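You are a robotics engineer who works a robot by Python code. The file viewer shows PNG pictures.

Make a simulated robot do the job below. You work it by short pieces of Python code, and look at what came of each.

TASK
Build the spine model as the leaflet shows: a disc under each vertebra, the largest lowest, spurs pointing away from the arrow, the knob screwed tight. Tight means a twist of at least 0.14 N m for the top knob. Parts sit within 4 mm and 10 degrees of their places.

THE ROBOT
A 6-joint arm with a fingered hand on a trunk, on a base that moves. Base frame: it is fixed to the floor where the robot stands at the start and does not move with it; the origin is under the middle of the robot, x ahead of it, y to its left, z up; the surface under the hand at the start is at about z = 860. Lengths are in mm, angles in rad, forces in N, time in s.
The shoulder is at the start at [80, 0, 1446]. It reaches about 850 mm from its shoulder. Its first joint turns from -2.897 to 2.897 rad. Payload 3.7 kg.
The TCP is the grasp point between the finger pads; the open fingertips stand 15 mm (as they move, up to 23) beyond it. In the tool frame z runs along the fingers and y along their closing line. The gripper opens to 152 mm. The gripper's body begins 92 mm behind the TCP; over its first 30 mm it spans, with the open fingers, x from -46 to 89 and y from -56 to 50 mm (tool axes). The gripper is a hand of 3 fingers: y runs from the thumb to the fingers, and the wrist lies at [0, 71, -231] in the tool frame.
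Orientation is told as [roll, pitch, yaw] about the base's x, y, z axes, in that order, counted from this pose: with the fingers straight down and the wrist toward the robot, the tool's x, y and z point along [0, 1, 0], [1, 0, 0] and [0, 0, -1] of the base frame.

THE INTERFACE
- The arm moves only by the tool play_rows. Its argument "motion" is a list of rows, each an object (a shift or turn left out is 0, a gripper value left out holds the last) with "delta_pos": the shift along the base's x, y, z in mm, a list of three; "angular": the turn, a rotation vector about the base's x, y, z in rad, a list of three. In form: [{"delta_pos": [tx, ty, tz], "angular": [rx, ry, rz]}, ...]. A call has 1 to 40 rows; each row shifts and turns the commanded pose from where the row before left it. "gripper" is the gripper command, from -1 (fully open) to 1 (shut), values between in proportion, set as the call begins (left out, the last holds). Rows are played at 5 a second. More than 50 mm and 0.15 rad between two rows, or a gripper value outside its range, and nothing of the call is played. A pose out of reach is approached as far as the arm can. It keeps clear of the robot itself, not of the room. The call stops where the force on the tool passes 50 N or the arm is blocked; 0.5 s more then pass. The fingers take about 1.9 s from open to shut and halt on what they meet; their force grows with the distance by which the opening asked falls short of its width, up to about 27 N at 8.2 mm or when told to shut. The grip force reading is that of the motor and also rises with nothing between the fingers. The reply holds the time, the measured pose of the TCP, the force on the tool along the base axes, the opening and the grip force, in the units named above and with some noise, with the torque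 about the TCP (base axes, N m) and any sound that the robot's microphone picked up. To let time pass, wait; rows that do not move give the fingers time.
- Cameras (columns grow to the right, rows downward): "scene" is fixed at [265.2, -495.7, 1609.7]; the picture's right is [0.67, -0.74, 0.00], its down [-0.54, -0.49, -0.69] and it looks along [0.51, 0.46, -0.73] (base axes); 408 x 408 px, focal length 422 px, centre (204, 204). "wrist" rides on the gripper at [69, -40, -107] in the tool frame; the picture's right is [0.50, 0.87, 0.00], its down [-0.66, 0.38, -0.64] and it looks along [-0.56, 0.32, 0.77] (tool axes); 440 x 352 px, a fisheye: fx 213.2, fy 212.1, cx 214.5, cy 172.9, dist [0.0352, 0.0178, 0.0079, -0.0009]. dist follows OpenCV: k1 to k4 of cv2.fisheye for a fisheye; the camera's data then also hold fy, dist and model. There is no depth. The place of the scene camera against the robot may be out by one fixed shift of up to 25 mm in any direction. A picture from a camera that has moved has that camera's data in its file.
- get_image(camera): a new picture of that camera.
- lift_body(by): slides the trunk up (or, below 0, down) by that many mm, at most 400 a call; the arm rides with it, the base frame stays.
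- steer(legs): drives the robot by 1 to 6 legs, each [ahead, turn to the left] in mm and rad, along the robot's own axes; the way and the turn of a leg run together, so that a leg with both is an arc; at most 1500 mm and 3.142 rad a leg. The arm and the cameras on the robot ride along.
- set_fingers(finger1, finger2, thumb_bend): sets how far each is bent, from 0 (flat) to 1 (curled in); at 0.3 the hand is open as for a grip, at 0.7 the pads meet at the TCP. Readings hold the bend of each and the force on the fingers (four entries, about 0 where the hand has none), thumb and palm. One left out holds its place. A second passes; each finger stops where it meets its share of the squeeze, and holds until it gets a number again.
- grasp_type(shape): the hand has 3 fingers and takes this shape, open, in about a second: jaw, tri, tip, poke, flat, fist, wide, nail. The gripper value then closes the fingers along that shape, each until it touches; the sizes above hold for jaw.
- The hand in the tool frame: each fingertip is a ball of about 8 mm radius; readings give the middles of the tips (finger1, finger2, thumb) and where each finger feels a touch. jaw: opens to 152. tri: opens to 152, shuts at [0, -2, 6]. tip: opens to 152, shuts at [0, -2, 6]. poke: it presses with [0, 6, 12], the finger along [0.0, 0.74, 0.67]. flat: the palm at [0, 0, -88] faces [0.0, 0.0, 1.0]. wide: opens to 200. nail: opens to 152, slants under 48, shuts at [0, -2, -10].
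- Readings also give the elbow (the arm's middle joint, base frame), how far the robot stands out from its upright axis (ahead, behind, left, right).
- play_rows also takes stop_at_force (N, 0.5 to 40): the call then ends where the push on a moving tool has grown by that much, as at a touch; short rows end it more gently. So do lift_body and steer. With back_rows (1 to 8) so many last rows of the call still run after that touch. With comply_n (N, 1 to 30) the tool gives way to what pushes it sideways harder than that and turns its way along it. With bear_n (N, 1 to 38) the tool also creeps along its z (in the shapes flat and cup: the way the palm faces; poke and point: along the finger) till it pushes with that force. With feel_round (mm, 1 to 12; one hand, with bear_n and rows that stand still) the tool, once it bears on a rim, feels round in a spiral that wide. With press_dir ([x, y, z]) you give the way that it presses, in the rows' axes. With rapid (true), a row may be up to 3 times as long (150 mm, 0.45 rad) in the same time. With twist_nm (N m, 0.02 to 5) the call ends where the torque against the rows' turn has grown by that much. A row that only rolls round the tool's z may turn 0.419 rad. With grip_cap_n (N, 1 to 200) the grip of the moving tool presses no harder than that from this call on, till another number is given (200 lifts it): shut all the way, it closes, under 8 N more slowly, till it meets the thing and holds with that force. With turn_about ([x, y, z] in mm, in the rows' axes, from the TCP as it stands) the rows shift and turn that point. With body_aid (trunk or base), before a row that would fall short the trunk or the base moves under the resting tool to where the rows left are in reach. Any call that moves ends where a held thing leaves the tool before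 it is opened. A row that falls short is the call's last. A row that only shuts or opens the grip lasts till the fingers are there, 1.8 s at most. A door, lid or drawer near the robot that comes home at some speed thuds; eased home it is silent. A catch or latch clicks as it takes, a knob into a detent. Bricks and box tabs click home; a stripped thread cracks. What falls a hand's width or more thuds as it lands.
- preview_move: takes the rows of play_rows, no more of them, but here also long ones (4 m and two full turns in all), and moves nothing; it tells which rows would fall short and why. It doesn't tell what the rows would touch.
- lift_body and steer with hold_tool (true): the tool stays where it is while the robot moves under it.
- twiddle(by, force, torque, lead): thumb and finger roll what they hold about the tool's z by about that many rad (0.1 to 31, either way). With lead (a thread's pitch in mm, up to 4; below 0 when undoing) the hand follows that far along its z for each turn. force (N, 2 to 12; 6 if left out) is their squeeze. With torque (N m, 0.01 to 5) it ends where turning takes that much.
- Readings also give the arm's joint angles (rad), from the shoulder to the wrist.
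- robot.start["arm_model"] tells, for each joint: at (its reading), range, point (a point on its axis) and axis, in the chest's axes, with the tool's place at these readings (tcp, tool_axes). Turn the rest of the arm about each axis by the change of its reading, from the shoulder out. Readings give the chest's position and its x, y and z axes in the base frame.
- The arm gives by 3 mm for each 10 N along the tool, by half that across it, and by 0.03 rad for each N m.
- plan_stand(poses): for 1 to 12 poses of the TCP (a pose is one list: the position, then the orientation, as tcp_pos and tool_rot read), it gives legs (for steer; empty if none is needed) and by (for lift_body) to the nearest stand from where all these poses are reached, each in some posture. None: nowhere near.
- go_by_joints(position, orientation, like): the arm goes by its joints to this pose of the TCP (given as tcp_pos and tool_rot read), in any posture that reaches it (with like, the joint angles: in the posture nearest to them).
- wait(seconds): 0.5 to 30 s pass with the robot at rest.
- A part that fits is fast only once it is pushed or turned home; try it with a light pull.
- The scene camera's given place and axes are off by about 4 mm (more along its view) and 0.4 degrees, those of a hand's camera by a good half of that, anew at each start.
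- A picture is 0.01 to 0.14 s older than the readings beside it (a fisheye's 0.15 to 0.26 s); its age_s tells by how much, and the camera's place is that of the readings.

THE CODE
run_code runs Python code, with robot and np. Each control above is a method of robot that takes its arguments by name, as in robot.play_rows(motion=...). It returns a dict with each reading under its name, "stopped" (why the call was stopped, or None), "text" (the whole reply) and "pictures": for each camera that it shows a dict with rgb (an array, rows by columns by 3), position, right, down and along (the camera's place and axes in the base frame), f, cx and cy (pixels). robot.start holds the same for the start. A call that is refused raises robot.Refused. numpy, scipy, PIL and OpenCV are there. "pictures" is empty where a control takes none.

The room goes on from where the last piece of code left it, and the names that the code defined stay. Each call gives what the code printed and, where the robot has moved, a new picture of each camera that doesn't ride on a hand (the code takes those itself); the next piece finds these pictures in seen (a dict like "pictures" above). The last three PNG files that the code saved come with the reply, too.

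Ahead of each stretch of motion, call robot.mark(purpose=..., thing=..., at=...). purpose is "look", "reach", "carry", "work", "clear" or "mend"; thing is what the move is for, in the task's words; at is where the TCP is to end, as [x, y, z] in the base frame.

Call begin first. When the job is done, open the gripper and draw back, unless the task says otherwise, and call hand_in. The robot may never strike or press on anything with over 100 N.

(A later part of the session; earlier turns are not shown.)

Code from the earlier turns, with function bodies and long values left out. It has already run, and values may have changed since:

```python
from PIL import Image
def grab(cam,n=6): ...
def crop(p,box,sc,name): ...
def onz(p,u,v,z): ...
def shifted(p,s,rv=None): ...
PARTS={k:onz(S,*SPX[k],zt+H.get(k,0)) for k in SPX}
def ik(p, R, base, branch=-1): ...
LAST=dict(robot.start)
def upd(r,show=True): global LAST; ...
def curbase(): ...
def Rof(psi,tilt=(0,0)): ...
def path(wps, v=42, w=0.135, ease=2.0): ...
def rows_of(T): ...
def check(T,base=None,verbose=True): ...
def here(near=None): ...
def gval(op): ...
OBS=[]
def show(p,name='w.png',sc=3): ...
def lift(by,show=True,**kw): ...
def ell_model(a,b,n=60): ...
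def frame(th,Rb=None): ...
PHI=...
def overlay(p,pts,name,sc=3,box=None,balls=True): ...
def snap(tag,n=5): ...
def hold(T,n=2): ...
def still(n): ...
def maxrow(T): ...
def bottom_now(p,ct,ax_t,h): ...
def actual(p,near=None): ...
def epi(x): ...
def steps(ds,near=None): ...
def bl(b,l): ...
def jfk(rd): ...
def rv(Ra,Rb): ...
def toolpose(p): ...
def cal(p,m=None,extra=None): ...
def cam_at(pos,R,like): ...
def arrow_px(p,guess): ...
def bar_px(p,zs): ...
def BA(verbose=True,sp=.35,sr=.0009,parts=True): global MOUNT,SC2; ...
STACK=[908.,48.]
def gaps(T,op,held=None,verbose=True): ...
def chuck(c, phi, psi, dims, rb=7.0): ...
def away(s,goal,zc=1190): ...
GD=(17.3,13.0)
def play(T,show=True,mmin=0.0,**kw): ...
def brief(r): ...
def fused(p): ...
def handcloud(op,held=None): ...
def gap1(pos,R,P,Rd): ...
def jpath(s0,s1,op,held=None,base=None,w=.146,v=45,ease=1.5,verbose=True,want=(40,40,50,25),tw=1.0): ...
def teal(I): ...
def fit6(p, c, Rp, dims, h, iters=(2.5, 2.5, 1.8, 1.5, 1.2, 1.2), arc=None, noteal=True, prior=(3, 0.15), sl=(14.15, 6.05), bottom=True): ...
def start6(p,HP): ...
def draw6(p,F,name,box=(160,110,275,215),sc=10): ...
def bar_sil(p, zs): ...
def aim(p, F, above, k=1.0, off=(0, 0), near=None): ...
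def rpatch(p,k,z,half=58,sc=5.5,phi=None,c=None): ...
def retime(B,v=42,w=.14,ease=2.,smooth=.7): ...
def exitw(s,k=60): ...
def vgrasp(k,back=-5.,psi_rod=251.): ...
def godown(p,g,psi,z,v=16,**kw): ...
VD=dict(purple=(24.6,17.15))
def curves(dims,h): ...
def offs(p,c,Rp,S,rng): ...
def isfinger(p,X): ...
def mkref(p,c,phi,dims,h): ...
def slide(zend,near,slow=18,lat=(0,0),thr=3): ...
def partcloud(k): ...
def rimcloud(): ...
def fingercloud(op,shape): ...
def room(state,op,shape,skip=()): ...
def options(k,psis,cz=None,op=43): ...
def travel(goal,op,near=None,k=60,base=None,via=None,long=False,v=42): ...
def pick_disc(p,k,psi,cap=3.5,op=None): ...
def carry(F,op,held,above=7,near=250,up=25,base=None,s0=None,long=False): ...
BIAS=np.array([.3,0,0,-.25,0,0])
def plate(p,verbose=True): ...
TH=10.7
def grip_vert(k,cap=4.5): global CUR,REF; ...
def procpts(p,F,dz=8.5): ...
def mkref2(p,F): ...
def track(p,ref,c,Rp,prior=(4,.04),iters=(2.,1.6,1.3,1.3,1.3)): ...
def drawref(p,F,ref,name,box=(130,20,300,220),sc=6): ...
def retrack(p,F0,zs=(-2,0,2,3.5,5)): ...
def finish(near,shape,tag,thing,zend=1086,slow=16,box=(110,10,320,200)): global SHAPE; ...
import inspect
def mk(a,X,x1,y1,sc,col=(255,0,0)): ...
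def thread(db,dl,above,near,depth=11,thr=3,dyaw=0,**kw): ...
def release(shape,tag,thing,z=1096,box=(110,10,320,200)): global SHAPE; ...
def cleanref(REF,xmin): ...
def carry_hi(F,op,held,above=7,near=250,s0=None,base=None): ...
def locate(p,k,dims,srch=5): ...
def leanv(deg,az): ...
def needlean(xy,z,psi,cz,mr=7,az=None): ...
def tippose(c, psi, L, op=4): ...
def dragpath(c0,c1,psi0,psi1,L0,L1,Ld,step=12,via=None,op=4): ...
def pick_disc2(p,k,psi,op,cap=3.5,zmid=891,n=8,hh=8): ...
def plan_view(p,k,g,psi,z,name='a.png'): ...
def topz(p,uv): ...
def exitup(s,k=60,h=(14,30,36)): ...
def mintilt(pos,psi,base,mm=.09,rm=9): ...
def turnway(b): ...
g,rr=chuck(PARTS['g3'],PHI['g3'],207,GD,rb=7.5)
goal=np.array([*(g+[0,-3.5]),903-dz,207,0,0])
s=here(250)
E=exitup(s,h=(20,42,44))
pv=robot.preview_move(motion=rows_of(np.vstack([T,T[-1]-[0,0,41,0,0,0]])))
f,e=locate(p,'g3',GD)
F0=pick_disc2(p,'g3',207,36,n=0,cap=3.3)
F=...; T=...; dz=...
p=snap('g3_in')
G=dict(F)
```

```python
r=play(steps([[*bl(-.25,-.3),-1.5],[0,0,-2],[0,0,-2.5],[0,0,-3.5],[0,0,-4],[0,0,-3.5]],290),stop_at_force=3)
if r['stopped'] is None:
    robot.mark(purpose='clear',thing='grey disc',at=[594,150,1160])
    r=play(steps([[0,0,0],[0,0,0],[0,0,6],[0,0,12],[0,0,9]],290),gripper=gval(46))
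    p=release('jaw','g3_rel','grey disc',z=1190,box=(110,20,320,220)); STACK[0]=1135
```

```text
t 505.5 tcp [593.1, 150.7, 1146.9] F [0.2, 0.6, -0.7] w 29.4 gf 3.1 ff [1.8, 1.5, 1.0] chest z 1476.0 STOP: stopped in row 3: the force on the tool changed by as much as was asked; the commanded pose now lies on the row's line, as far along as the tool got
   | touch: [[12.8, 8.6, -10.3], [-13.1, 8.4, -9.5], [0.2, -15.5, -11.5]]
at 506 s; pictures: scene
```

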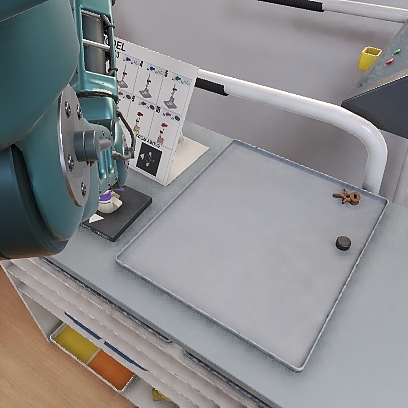

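```python
p0=cal(OBS[-1]); p=snap('g3_in2')
for pp in (cal(OBS[124]),p0,p):
    c,Rp=start6(pp,F); F2=fit6(pp,c,Rp,GD,8,prior=(1,.08)); bottom_now(pp,F2['ct'],F2['ax'],8)
draw6(p,F2,'a.png',(140,90,295,225),7)
A_=[np.array(Image.fromarray(np.clip(pp['rgb'],0,255).astype(np.uint8)).crop((180,125,252,195)).resize((648,630),Image.BICUBIC)) for pp in (p0,p)]
Image.fromarray(np.hstack(A_)).save('b.png')
```

```text
snap 126 g3_in2 tool [ 593.5  151.2 1147. ] [290.81   0.26  -0.25] cmd [ 594.   147.1 1147.5] [290.54   0.     0.  ]
   fit6 ct [ 0.24  2.35 -9.42] lean [1.5 0.8] th 80.3 q 0.73 sd [0.24 0.18 0.37] [0.6 0.5 0.9]
   underside: back -1.10 left 0.06 above tip 4.5 | bore leans back 1.90 left -0.18 deg
   fit6 ct [ 0.42  2.28 -9.46] lean [ 1.1 -0.3] th 79.9 q 0.72 sd [0.24 0.19 0.39] [0.6 0.6 0.9]
   underside: back 1.01 left 1.66 above tip -11.8 | bore leans back 1.28 left 0.71 deg
   fit6 ct [ 0.27  2.42 -9.84] lean [ 0.3 -2.1] th 80.7 q 0.70 sd [0.24 0.2  0.38] [0.6 0.5 0.9]
   underside: back 0.54 left 0.62 above tip -13.0 | bore leans back 0.18 left 2.32 deg
at 506 s; pictures: a.png, b.png
```

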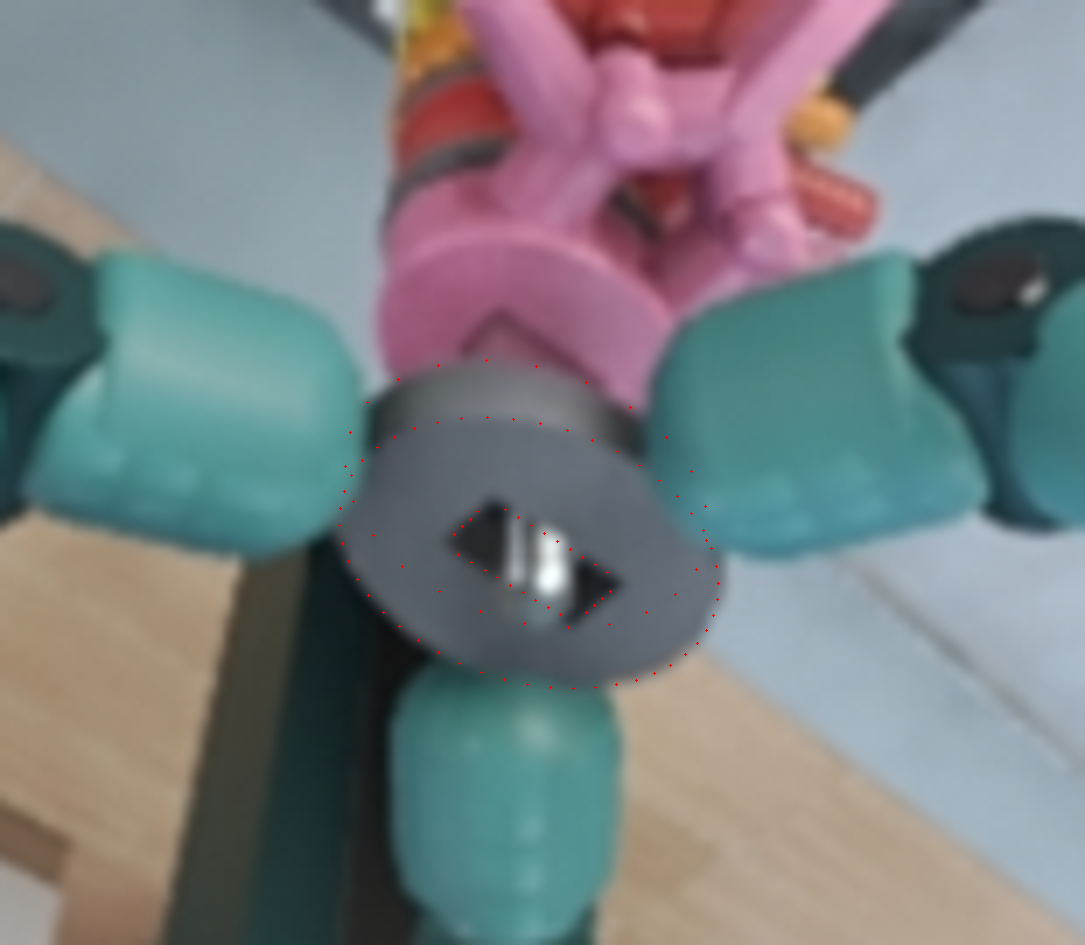

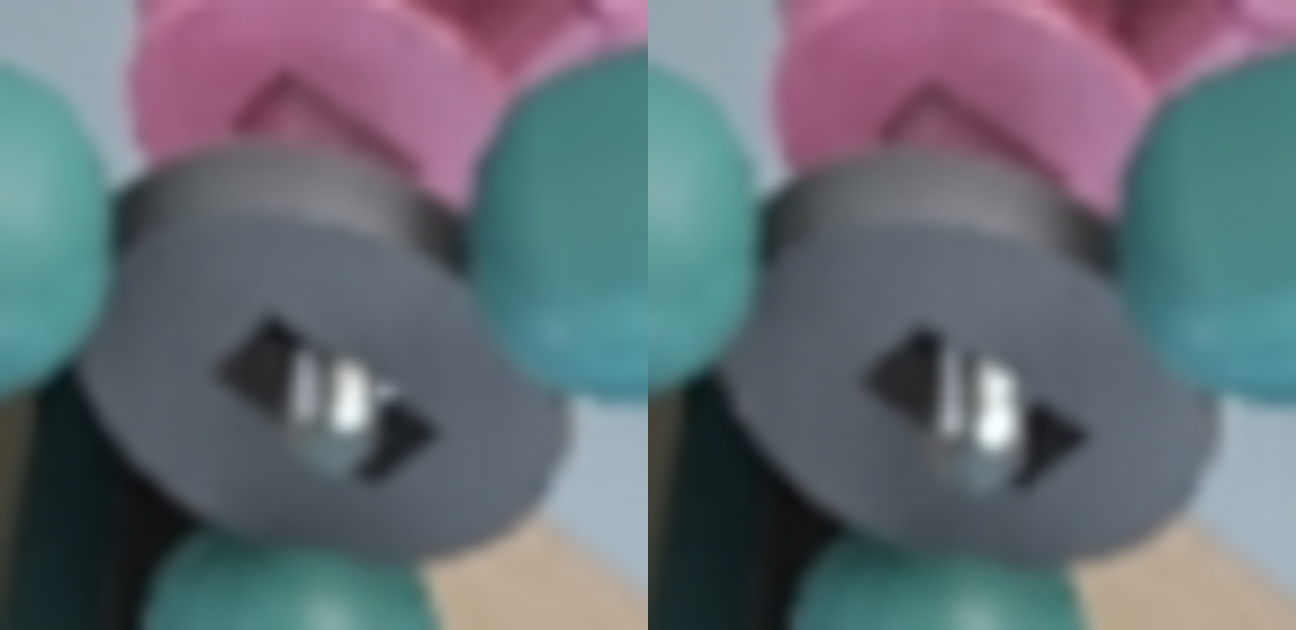

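```python
r=play(steps([[*bl(.45,0),0,-.6],[0,0,-1.],[0,0,-1.3],[0,0,-1.7],[0,0,-2.5],[0,0,-3.5],[0,0,-3.5]],290),stop_at_force=3)
p=snap('g3_in3'); c,Rp=start6(p,F2); F3=fit6(p,c,Rp,GD,8,prior=(1,.08)); bottom_now(p,F3['ct'],F3['ax'],8); draw6(p,F3,'a.png',(140,90,295,225),7)
```

```text
t 507.4 tcp [593.9, 150.5, 1133.5] F [-0.1, -0.3, 1.1] w 29.3 gf 3.8 ff [1.8, 1.9, 1.0] chest z 1476.0 STOP: None
   | touch: [[12.9, 9.5, -10.2], [-12.5, 9.3, -10.3], [0.3, -14.4, -9.6]]
  snap 127 g3_in3 tool [ 593.3  151.  1133.4] [290.33   0.19  -0.2 ] cmd [ 594.5  147.2 1134. ] [289.94   0.     0.  ]
   fit6 ct [  0.63   2.3  -10.23] lean [-0.4 -2.4] th 80.4 q 0.62 sd [0.23 0.2  0.38] [0.6 0.6 0.9]
   underside: back 0.46 left 0.60 above tip -26.2 | bore leans back -0.55 left 2.48 deg
at 507 s; pictures: scene, a.png
```

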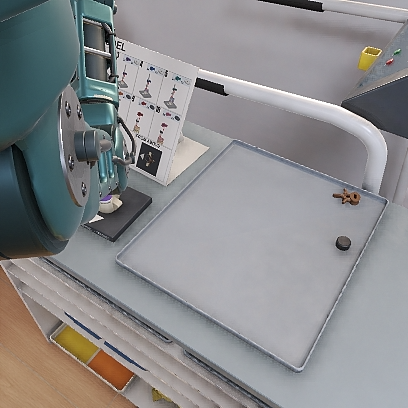

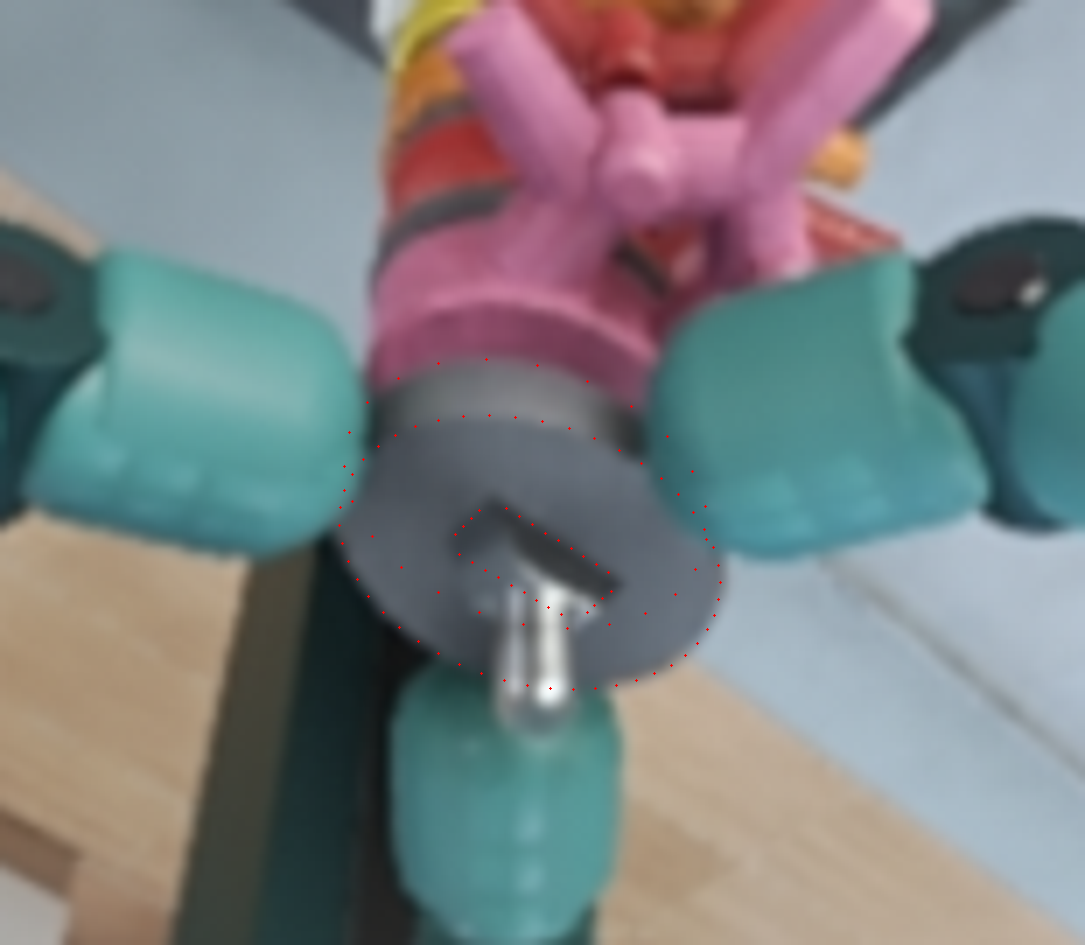

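```python
robot.mark(purpose='clear',thing='grey disc',at=[594,150,1160])
r=play(steps([[0,0,-1.5],[0,0,0],[0,0,6],[0,0,12],[0,0,9]],290),gripper=gval(46))
p=release('jaw','g3_rel','grey disc',z=1190,box=(110,20,320,220)); STACK[0]=1135
b=curbase()
for cz in (1200,1220,1240):
    print(cz,needlean(PARTS['brown'][:2],895,197,cz))
    for x in (830,845,860):
        print('   ',x,[ (lambda o:'%d: m%.2f r%.0f e%.0f'%(ps_,o[1],o[2],o[3][2]))(ik([x,-245,895],Rof(ps_),(*b[:3],cz))) for ps_ in (200,260,275,290,305)])
```

```text
t 508.8 tcp [593.5, 151.3, 1158.6] F [-0.8, -0.6, -0.3] w 47.0 gf 0.1 ff [0.1, 0.0, 0.0] chest z 1476.0 STOP: None
t 509.7 tcp [593.4, 151.2, 1158.2] F [-0.2, -0.2, -0.3] w 145.9 gf 0.1 ff [0.1, 0.0, 0.0] chest z 1476.0 STOP: None
heard None
  snap 128 g3_rel tool [ 593.9  151.6 1158.8] [290.3    0.28  -0.22] cmd [ 594.5  147.2 1159.5] [289.94   0.     0.  ]
1200 (np.float64(21.5), np.float64(0.41), 1087)
    830 ['200: m0.08 r126 e974', '260: m0.09 r73 e1016', '275: m-0.01 r54 e1034', '290: m-0.11 r37 e1055', '305: m-0.20 r21 e1080']
    845 ['200: m0.09 r112 e984', '260: m0.13 r58 e1030', '275: m0.04 r39 e1052', '290: m-0.05 r22 e1078', '305: m-0.09 r6 e1117']
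    860 ['200: m0.10 r97 e995', '260: m0.19 r43 e1047', '275: m0.10 r25 e1073', '290: m0.05 r7 e1113', '305: m0.04 r-9 e1159']
1220 (np.float64(23.0), np.float64(0.47), 1096)
    830 ['200: m0.09 r123 e986', '260: m0.13 r69 e1028', '275: m0.02 r51 e1046', '290: m-0.08 r34 e1068', '305: m-0.16 r18 e1095']
    845 ['200: m0.10 r108 e996', '260: m0.17 r55 e1043', '275: m0.07 r37 e1065', '290: m-0.01 r19 e1093', '305: m-0.03 r3 e1137']
    860 ['200: m0.11 r93 e1007', '260: m0.22 r40 e1060', '275: m0.14 r22 e1088', '290: m0.11 r4 e1132', '305: m0.06 r-12 e1168']
1240 (np.float64(25.5), np.float64(0.51), 1101)
    830 ['200: m0.11 r119 e998', '260: m0.17 r66 e1041', '275: m0.06 r48 e1060', '290: m-0.04 r30 e1083', '305: m-0.11 r14 e1111']
    845 ['200: m0.11 r104 e1009', '260: m0.21 r51 e1056', '275: m0.12 r33 e1079', '290: m0.04 r15 e1109', '305: m0.09 r-0 e1175']
    860 ['200: m0.13 r89 e1020', '260: m0.27 r36 e1074', '275: m0.19 r18 e1103', '290: m0.19 r1 e1162', '305: m0.09 r-15 e1177']
at 510 s; pictures: scene, b.png
```

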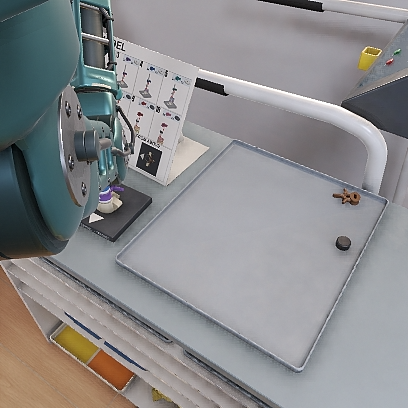

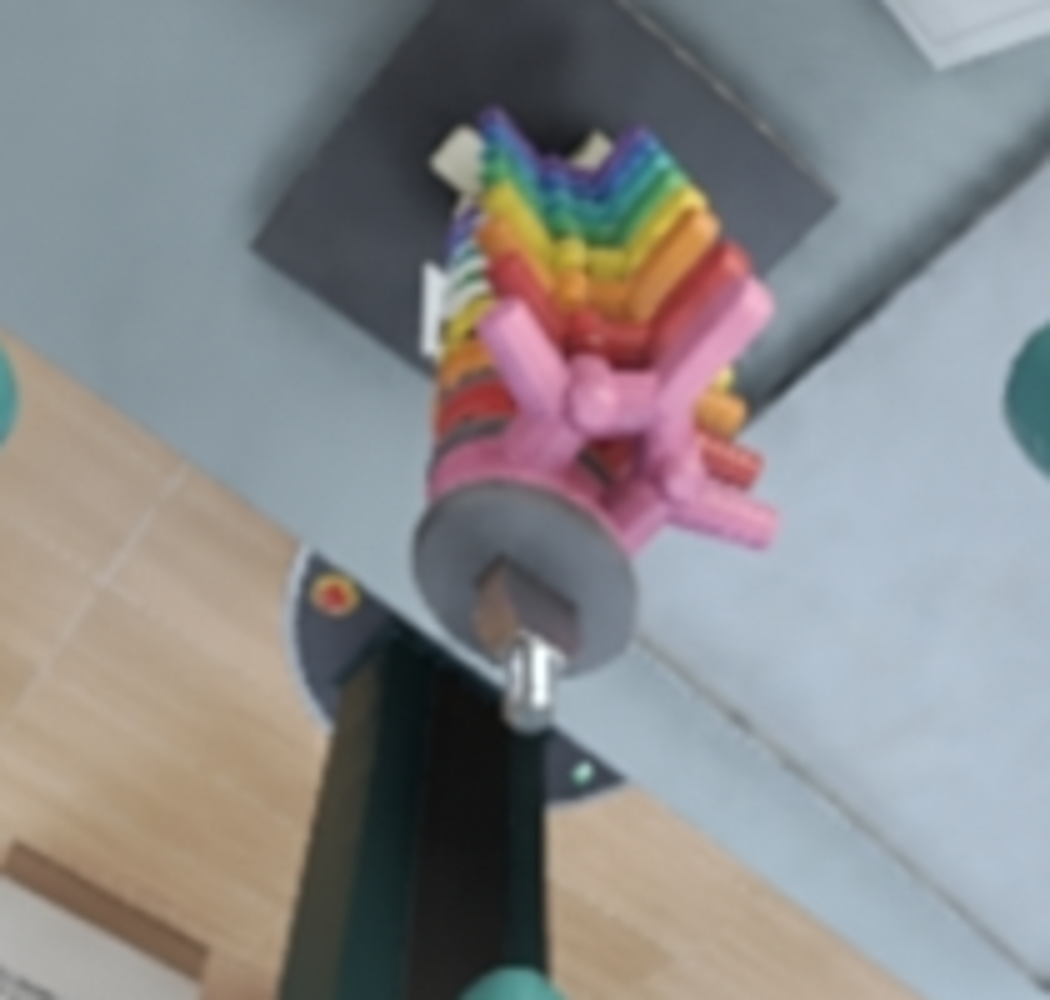

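```python
PARTS['brown']=np.array([1019.6,-273.8,880.0]); PHI['brown']=114.7
dz=1240-LAST['chest position'][2]; cb=PARTS['brown']+np.r_[3*np.cos(np.radians(17)),3*np.sin(np.radians(17)),0]+frame(PHI['brown'])@[-1.2,0]
hov=tippose(cb+[0,-4,28],197,26); goal=hov-[0,0,dz,0,0,0]; s=here(290); a=np.radians(s[3]+45); d=np.array([np.cos(a),np.sin(a)])
B=np.vstack([s,[*(s[:2]+d*14),s[2]+10,s[3]-1,0,0],[*(s[:2]+d*50),s[2]+24,s[3]-7,0,0],[690,70,s[2]+28,s[3]-22,0,0],[850,-100,goal[2]+10,232,*goal[4:]*.35],goal])
T=retime(B,w=.145,v=45,smooth=.6); check(T); gaps(T[:9],145); gaps(T[3:],60); print(T.round(0)[::2])
pv=robot.preview_move(motion=rows_of(np.vstack([T,T[-1]-[0,0,29,0,0,0]]))); print(pv['text']); assert 'every row' in pv['text']
robot.mark(purpose='reach',thing='brown vertebra',at=[*hov[:2].round(1),896])
r=play(T[:4]); r=play(T[3:],gripper=gval(4),grip_cap_n=200)
r=lift(dz); upd(robot.wait(seconds=.5)); print(LAST['fingertips'])
p=snap('brown_drag_hover'); show(p,'w.png',2.5)
E_,_=ell_model(*VD['brown'],n=40); M=frame(PHI['brown']); overlay(p,[*(PARTS['brown']+E_@M.T),*[PARTS['brown']+[0,0,-6]+M@[s_,0] for s_ in range(30,56,4)]],'a.png',8,(160,75,280,175),False)
```

```text
rows 16 joint margin 0.203 reach margin 15.1 max step 0.18 q end [ 0.21  1.03  0.    0.69  0.55 -0.67  2.54] elbow end [ 600. -310. 1332.] min elbow z 1257
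   gaps: rod 47 stack 18 leaflet 121
   gaps: rod 54 stack 35 leaflet 157
[[ 594.  147. 1160.  290.    0.    0.]
 [ 630.  128. 1177.  284.    0.   -0.]
 [ 690.   70. 1186.  268.    0.   -0.]
 [ 750.    6. 1181.  254.    1.   -3.]
 [ 810.  -57. 1174.  241.    2.   -7.]
 [ 870. -121. 1169.  228.    3.  -11.]
 [ 930. -184. 1165.  216.    5.  -16.]
 [ 990. -247. 1161.  203.    7.  -22.]
 [1020. -279. 1160.  197.    8.  -25.]]
every row is in reach
fingertips at the last pose, as now bent (base frame): [[1009.0, -354.0, 1106.0], [966.0, -216.0, 1105.0], [1094.0, -252.0, 1162.0]]
t 510.9 tcp [660.5, 105.0, 1184.3] F [-0.2, -0.2, -0.2] w 151.4 gf 0.1 ff [0.1, 0.1, 0.0] chest z 1476.6 STOP: None
t 514.0 tcp [1018.0, -274.6, 1157.9] F [0.1, -0.8, 0.5] w 91.9 gf 0.0 ff [0.1, 0.0, 0.1] chest z 1476.6 STOP: None
t 517.5 tcp [1019.6, -274.5, 922.2] F [-1.0, -0.1, 0.0] w 5.9 gf 0.2 ff [0.0, 0.1, 0.0] chest z 1240.3 STOP: None
t 518.0 tcp [1019.0, -273.2, 922.1] F [0.28, -0.62, 0.06] w 2.6 gf 0.1 ff [0.0, 0.1, 0.0] chest z 1240.2 STOP: None
[[8.9, 4.6, 6.5], [-9.0, 4.6, 5.8], [0.0, -11.2, 6.4]]
  snap 129 brown_drag_hover tool [1019.6 -273.9  922.6] [197.39   7.44 -25.3 ] cmd [1020.5 -278.8  923.7] [197.     7.6  -24.86]
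at 518 s; pictures: scene, w.png, a.png
```

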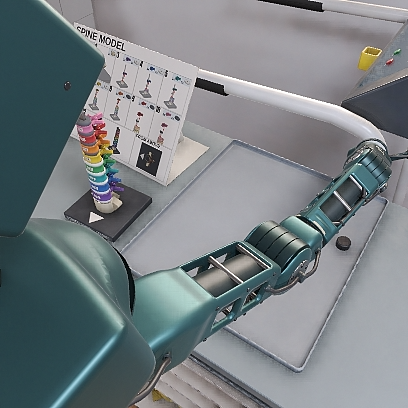

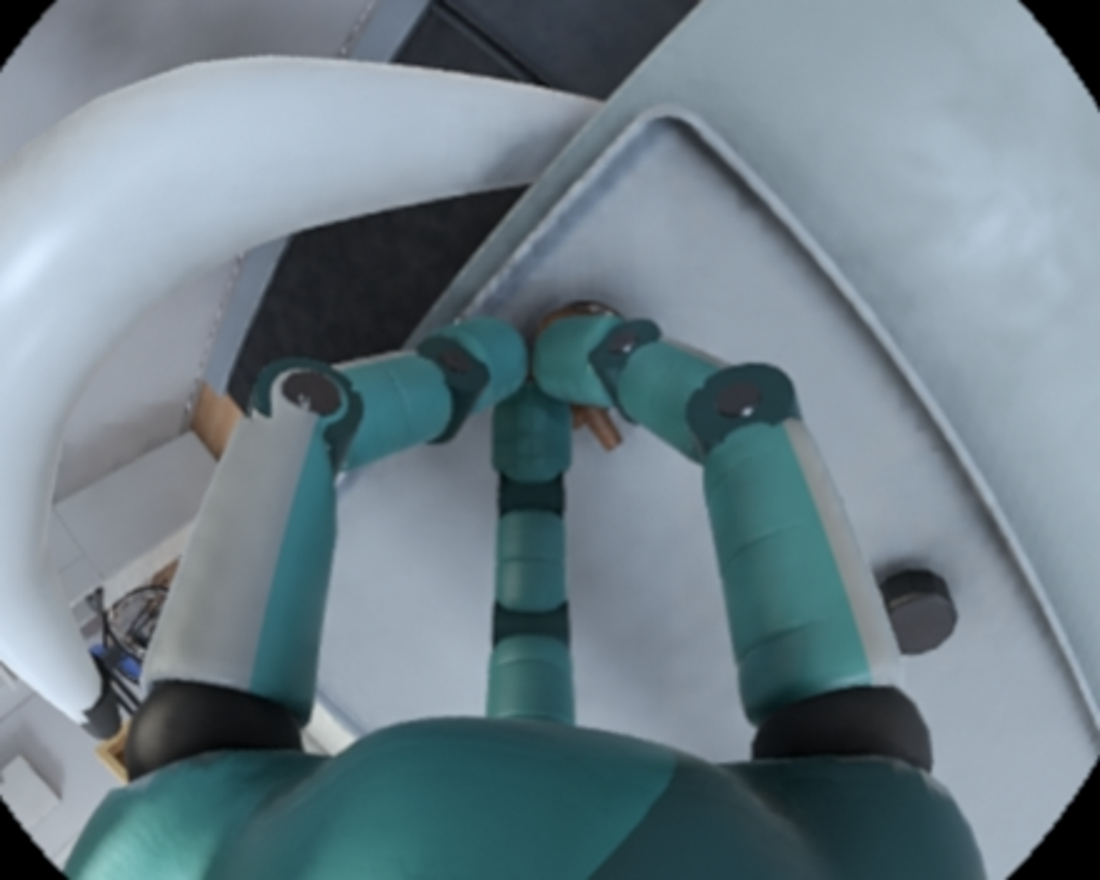

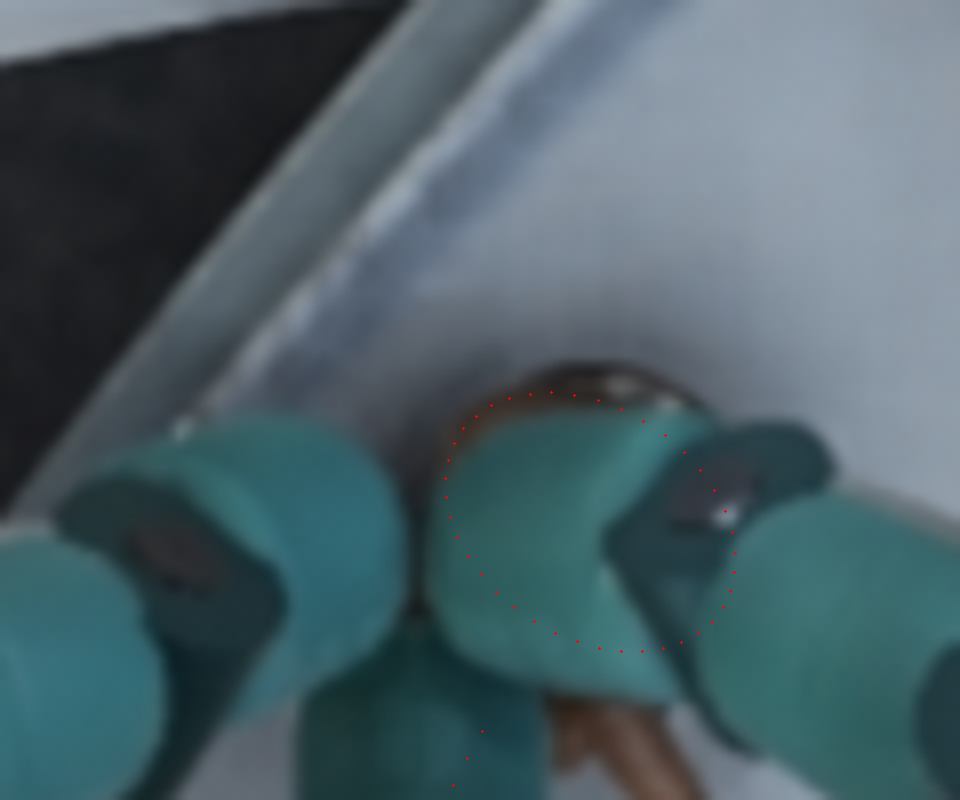

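```python
act=actual(p,197); off=here(197)-act
tgt=tippose(cb+[0,0,3.],197,26)+off*[1,1,1,0,0,0]
s=here(197); T=np.array([s,s+(tgt-s)*.25,s+(tgt-s)*.6,s+(tgt-s)*.85,tgt]); r=play(T,stop_at_force=3)
r=play(still(5),bear_n=3,press_dir=[0,0,-1]); print(r['fingertips'])
D=dragpath(cb,[850,-250],197,198,26,2,140,step=12); D+=here(197)-D[0]; check(D); print(D[-1].round(1))
if sum(r['finger forces'][:2])>1.2:
    robot.mark(purpose='carry',thing='brown vertebra',at=D[-1,:3].round(1).tolist())
    r=play(D,bear_n=3,press_dir=[0,0,-1])
q=snap('brown_drag2'); crop(q,(130,60,300,240),6,'a.png')
```

```text
t 519.5 tcp [1020.2, -274.9, 899.1] F [-0.2, 0.0, 0.0] w 2.6 gf 0.1 ff [0.0, 0.0, 0.1] chest z 1240.2 STOP: None
t 521.0 tcp [1021.4, -275.8, 897.2] F [-0.07, -0.07, 2.25] w 3.8 gf 0.0 ff [2.0, 0.9, 0.1] chest z 1240.2 STOP: None
   | touch: [[3.7, 7.9, 14.8], [-5.1, 8.8, 13.8], -]
[[7.6, 5.3, 4.4], [-8.0, 5.1, 5.9], [0.2, -11.4, 7.1]]
rows 17 joint margin 0.102 reach margin 7.2 max step 0.09 q end [ 0.12  0.72  0.    1.45  0.2  -1.46  2.9 ] elbow end [ 540. -284. 1006.] min elbow z 1006
[ 850.7 -254.9  896.5  198.     0.6   -1.9]
t 524.8 tcp [849.0, -250.9, 896.2] F [0.9, -0.3, 3.5] w 2.9 gf 0.0 ff [2.1, 2.2, 0.0] chest z 1240.3 STOP: None
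   | touch: [[4.9, 8.5, 16.0], [-5.0, 8.0, 16.3], -]
  snap 130 brown_drag2 tool [ 849.8 -251.   895.9] [198.48   0.44  -2.35] cmd [ 850.7 -254.9  896.6] [198.     0.62  -1.9 ]
at 525 s; pictures: scene, a.png
```

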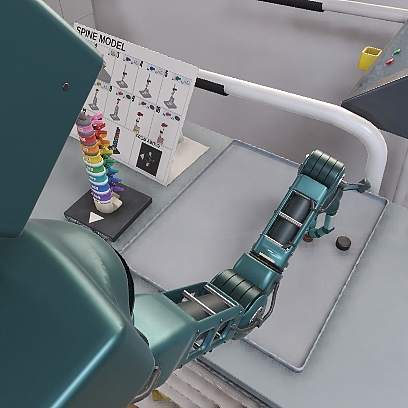

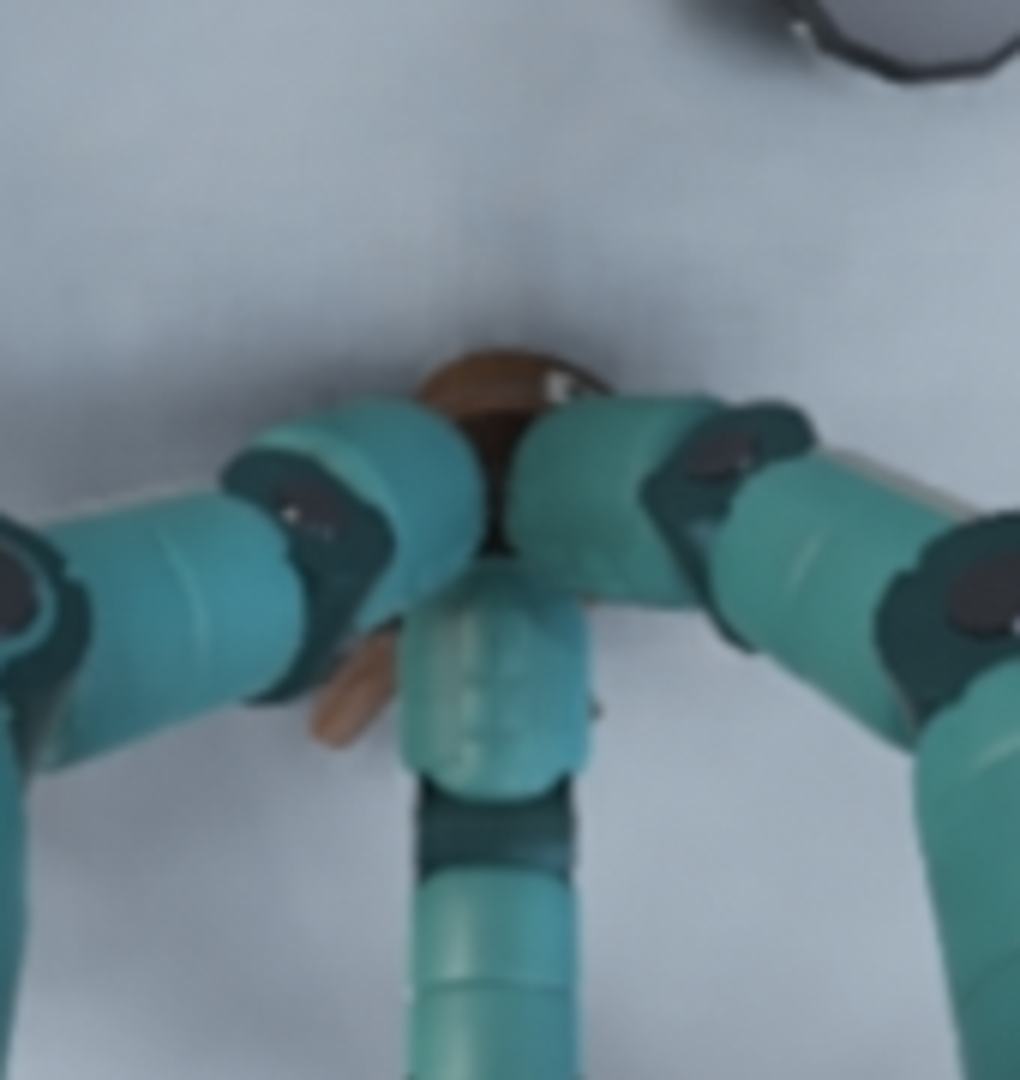

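```python
sp=onz(q,130+328/6,60+735/6,875) if len(inspect.signature(onz).parameters)==4 else None; t,R=toolpose(q); print(sp, np.degrees(np.arctan2(*(sp-t)[1::-1])),np.linalg.norm((sp-t)[:2]))
s=here(198); robot.mark(purpose='reach',thing='brown vertebra',at=[848,-251,896])
goal=np.r_[s[:2]+[-1.5,0],s[2]+8,285,0,0]
T=path([s,s+[0,0,7,3,-.3,1],goal],v=20,w=.148,ease=1.); check(T); print(maxrow(T))
r=play(hold(T,2)); p=snap('brown_twist_hover'); crop(p,(130,60,300,240),6,'a.png')
PARTS['brown']=np.array([t[0]-4,t[1]-1,880.3]); PHI['brown']=105
Image.fromarray(np.hstack([rpatch(pp,'brown',878,half=48,sc=6) for pp in (q,p)])).save('b.png')
```

```text
[ 836.22520465 -208.16048762  875.        ] 107.61917653072904 44.91347982175478
rows 12 joint margin 0.056 reach margin 17.8 max step 0.14 q end [ 0.2   1.08  0.    0.73  0.72 -1.95  1.48] elbow end [ 605. -308. 1109.] min elbow z 1007
(np.float64(7.018223308898719), np.float64(0.1387806974758074))
t 527.7 tcp [848.2, -250.3, 904.1] F [0.14, -0.08, -0.5] w 4.2 gf 0.1 ff [0.0, 0.0, 0.0] chest z 1240.2 STOP: None
  snap 131 brown_twist_hover tool [ 849.  -250.1  903.5] [285.72   0.43  -0.31] cmd [ 849.2 -254.9  904.6] [285.   0.  -0.]
at 528 s; pictures: scene, a.png, b.png
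```

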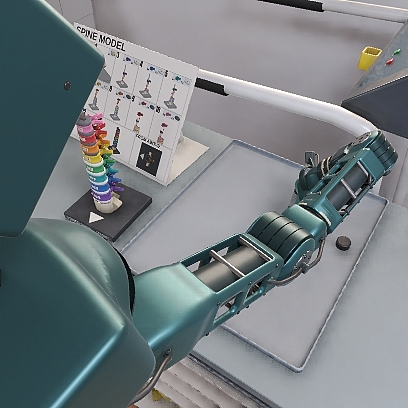

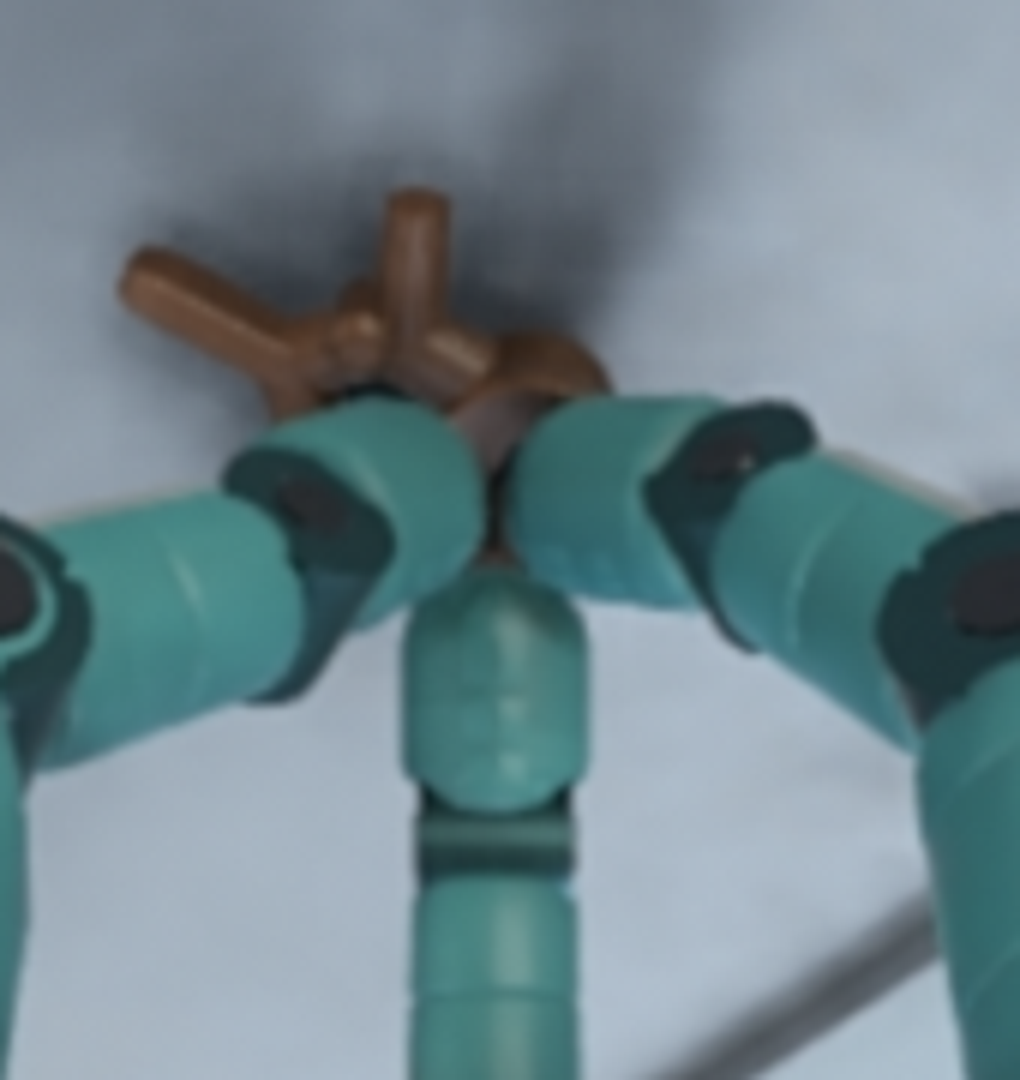

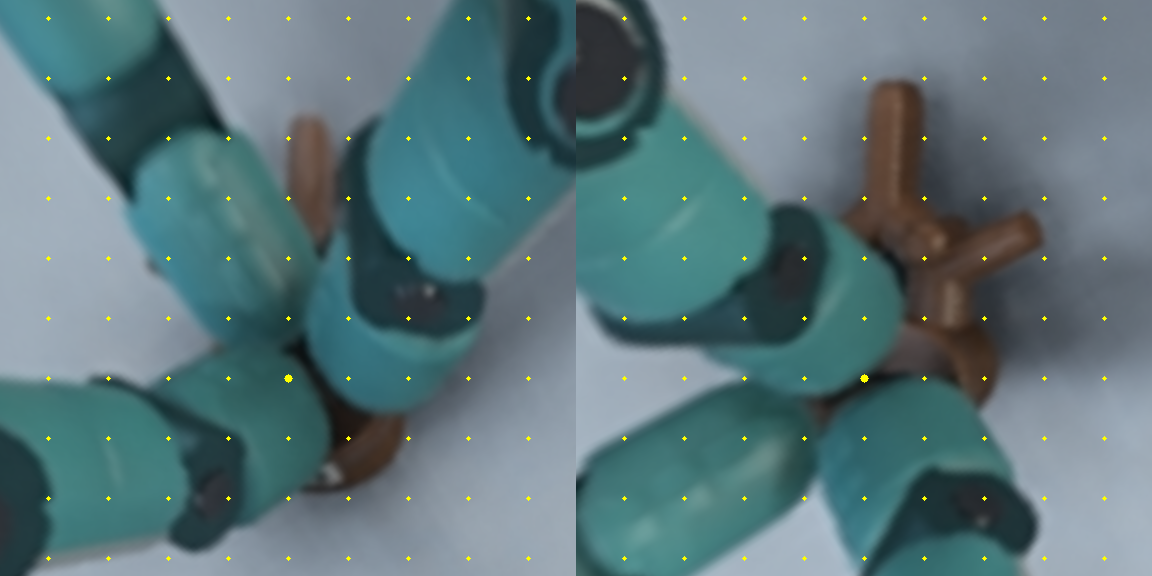

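```python
r=play(steps([[-.3,-1.3,-3,0,-.3,.2],[0,0,-2.5],[0,0,-1.2]],285),stop_at_force=3)
r=play(still(4),bear_n=4,press_dir=[0,0,-1]); print(r['fingertips'])
ff=np.array(r['finger forces'])[[0,1,4]]; print(ff)
s=here(285); e_=s+[0,34,0,-83,0,0]; D=path([s,e_],v=10,w=.125,ease=1.5); check(D)
if (ff>.5).sum()>=2:
    robot.mark(purpose='work',thing='brown vertebra',at=D[-1,:3].round(1).tolist())
    r=play(D,bear_n=4,press_dir=[0,0,-1])
q=snap('brown_twist'); crop(q,(130,60,300,240),6,'a.png')
```

```text
t 528.6 tcp [848.4, -251.9, 896.4] F [0.0, 0.0, -0.4] w 4.2 gf 0.0 ff [0.1, 0.0, 0.0] chest z 1240.2 STOP: None
t 529.8 tcp [848.4, -251.6, 896.2] F [0.56, -0.45, 2.66] w 2.7 gf 0.1 ff [2.5, 2.1, 0.0] chest z 1240.8 STOP: None
   | touch: [[7.5, 4.9, 15.8], [-7.8, 2.7, 16.2], -]
[[8.8, 4.7, 5.2], [-8.8, 5.0, 5.7], [0.2, -11.4, 7.1]]
[2.5 2.1 0. ]
rows 14 joint margin 0.079 reach margin 15.2 max step 0.13 q end [ 0.05  0.75  0.    1.39  0.19 -1.47  2.89] elbow end [ 546. -268. 1016.] min elbow z 1016
t 532.9 tcp [849.8, -217.1, 895.3] F [0.1, -0.9, 4.5] w 3.0 gf 0.1 ff [5.3, 0.0, 0.0] chest z 1240.8 STOP: None
   | touch: [[6.4, 4.7, 15.5], -, -]
  snap 132 brown_twist tool [ 849.  -218.2  896.1] [203.02  -0.45  -0.48] cmd [ 848.9 -222.2  896.5] [202.   -0.3   0.2]
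at 533 s; pictures: scene, a.png
```

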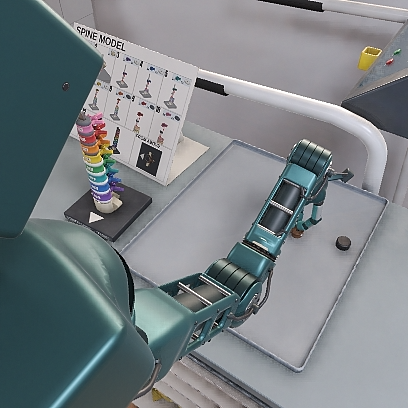

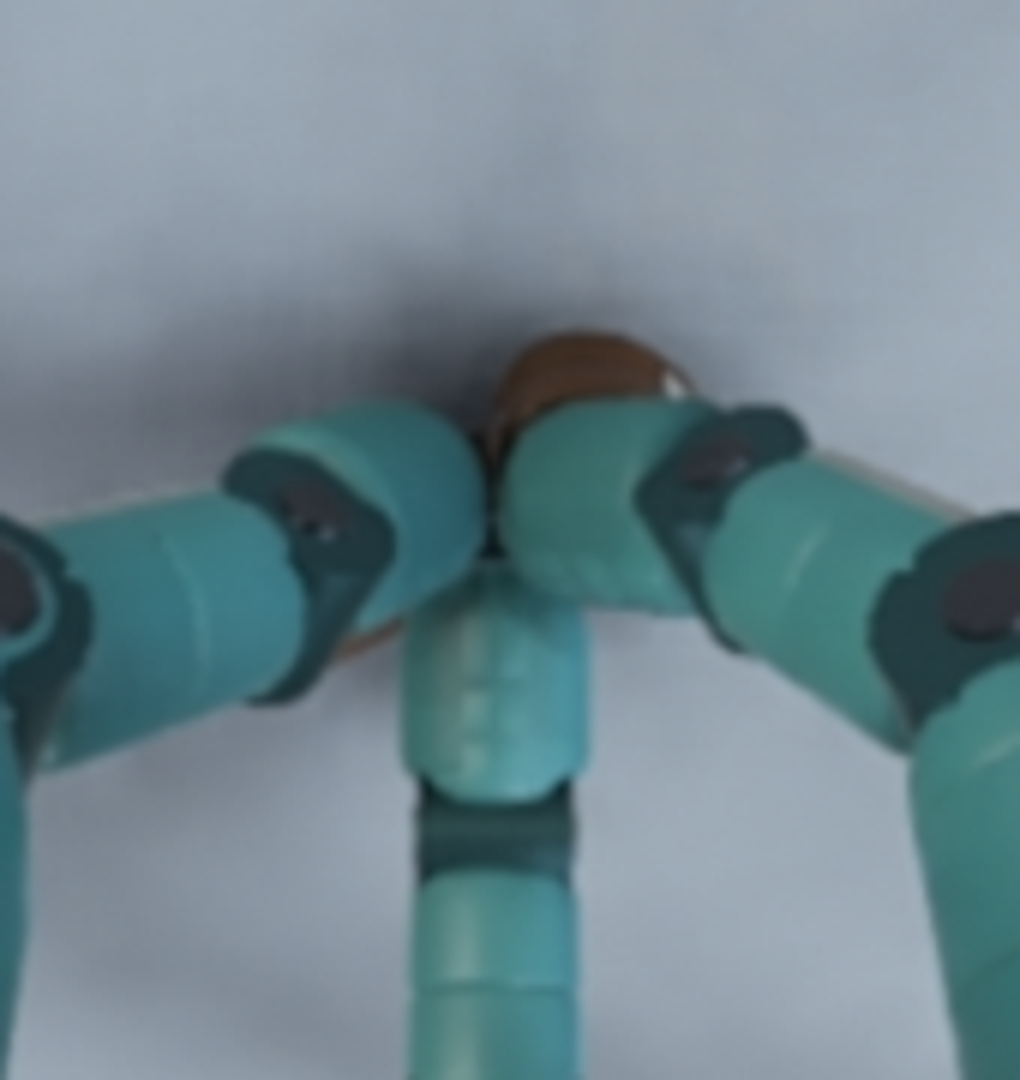

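```python
a1=onz(q,130+405/6,60+622/6,874); a2=onz(q,130+335/6,60+662/6,874); print(a1,a2,np.degrees(np.arctan2(*(a2-a1)[1::-1])))
Sc=shifted(grab('scene',6),SC2[:3],SC2[3:]); crop(Sc,(270,195,330,255),14,'b.png')
PARTS['brown']=np.array([848,-226,880.3]); PHI['brown']=85
Image.fromarray(rpatch(q,'brown',876,half=48,sc=9)).save('a.png')
for cz in (1240,1300,1340,1380,1420,1476):
    print(cz,[ '%d:%s'%(ps_,(lambda ok:(ok[0],ok[-1]) if ok else '-')([x for x in range(640,900,5) if (lambda o,o2:o[1]>.08 and o[2]>8 and o2[1]>.02)(ik([x,-150,880],Rof(ps_),(*b[:3],cz)),ik([x,-150,908],Rof(ps_),(*b[:3],cz)))])) for ps_ in (280,290,300,310,320,330)])
```

```text
[ 839.32555279 -197.01882043  874.        ] [ 839.8013576  -185.64557108  874.        ] 87.60440321250432
1240 ['280:(800, 855)', '290:(820, 845)', '300:-', '310:-', '320:-', '330:-']
1300 ['280:(735, 840)', '290:(775, 825)', '300:(800, 815)', '310:-', '320:-', '330:-']
1340 ['280:(655, 825)', '290:(730, 810)', '300:(770, 800)', '310:(790, 790)', '320:-', '330:-']
1380 ['280:(640, 805)', '290:(650, 790)', '300:(720, 780)', '310:(755, 770)', '320:-', '330:-']
1420 ['280:(640, 780)', '290:(640, 770)', '300:(640, 760)', '310:(705, 745)', '320:(730, 735)', '330:-']
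1476 ['280:(640, 745)', '290:(640, 730)', '300:(640, 720)', '310:(640, 710)', '320:(640, 700)', '330:(675, 690)']
at 533 s; pictures: b.png, a.png
```

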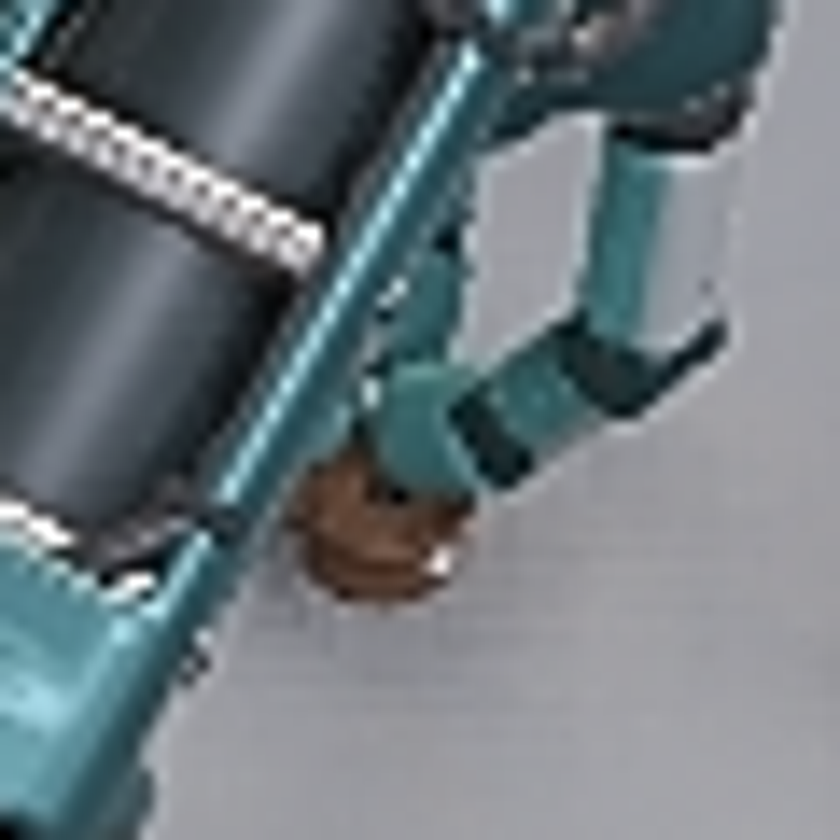

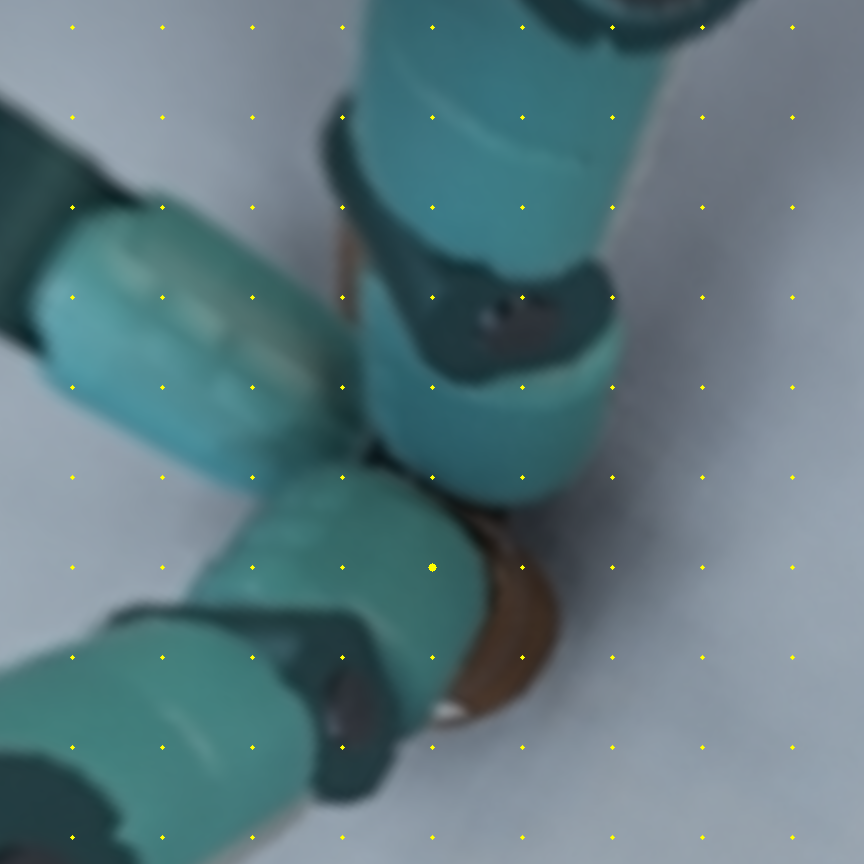

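```python
for y in (-140,-120,-100):
    print(y,[ '%d:%s'%(ps_,(lambda ok:(ok[0],ok[-1]) if ok else '-')([x for x in range(600,900,2) if (lambda o,o2:o[1]>.07 and o[2]>7 and o2[1]>.02)(ik([x,y,880],Rof(ps_),(*b[:3],1477)),ik([x,y,906],Rof(ps_),(*b[:3],1477)))])) for ps_ in (315,322,329,336)])
s=here(202); e_=np.array([672,-112,s[2],220,*s[4:]]); D=path([s,e_],v=14,w=.1,ease=2); check(D)
print(np.array([(lambda o:[t[0],o[1],o[3][0],o[3][2],o[0][5],o[0][3]])(ik(t[:3],Rof(t[3],t[4:6]),curbase())) for t in D[::4]]).round(2).T)
print(robot.preview_move(motion=rows_of(D))['text'])
pp=cal(OBS[95]); print('table edge',onz(pp,420/2.5,517/2.5,860),onz(pp,800/2.5,508/2.5,860))
```

```text
-140 ['315:(600, 702)', '322:(626, 696)', '329:(656, 688)', '336:(670, 684)']
-120 ['315:(600, 698)', '322:(600, 690)', '329:(636, 684)', '336:(656, 678)']
-100 ['315:(600, 692)', '322:(600, 684)', '329:(604, 678)', '336:(638, 670)']
rows 17 joint margin 0.057 reach margin 96.2 max step 0.06 q end [-0.24  0.41  0.    2.07  0.2  -1.81  2.95] elbow end [ 444. -227.  942.] min elbow z 942
[[ 848.86  813.49  766.33  719.16  674.95]
 [   0.11    0.11    0.1     0.08    0.06]
 [ 545.84  524.52  496.99  470.28  446.03]
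 [1015.78  994.42  972.23  955.24  942.98]
 [  -1.47   -1.56   -1.66   -1.75   -1.81]
 [   1.39    1.57    1.76    1.93    2.06]]
every row is in reach
fingertips at the last pose, as now bent (base frame): [[673.0, -118.0, 887.0], [662.0, -105.0, 886.0], [680.0, -101.0, 887.0]]
table edge [ 475.69301161 -175.16418171  860.        ] [ 497.95545645 -358.06146752  860.        ]
at 533 s; pictures: scene
```

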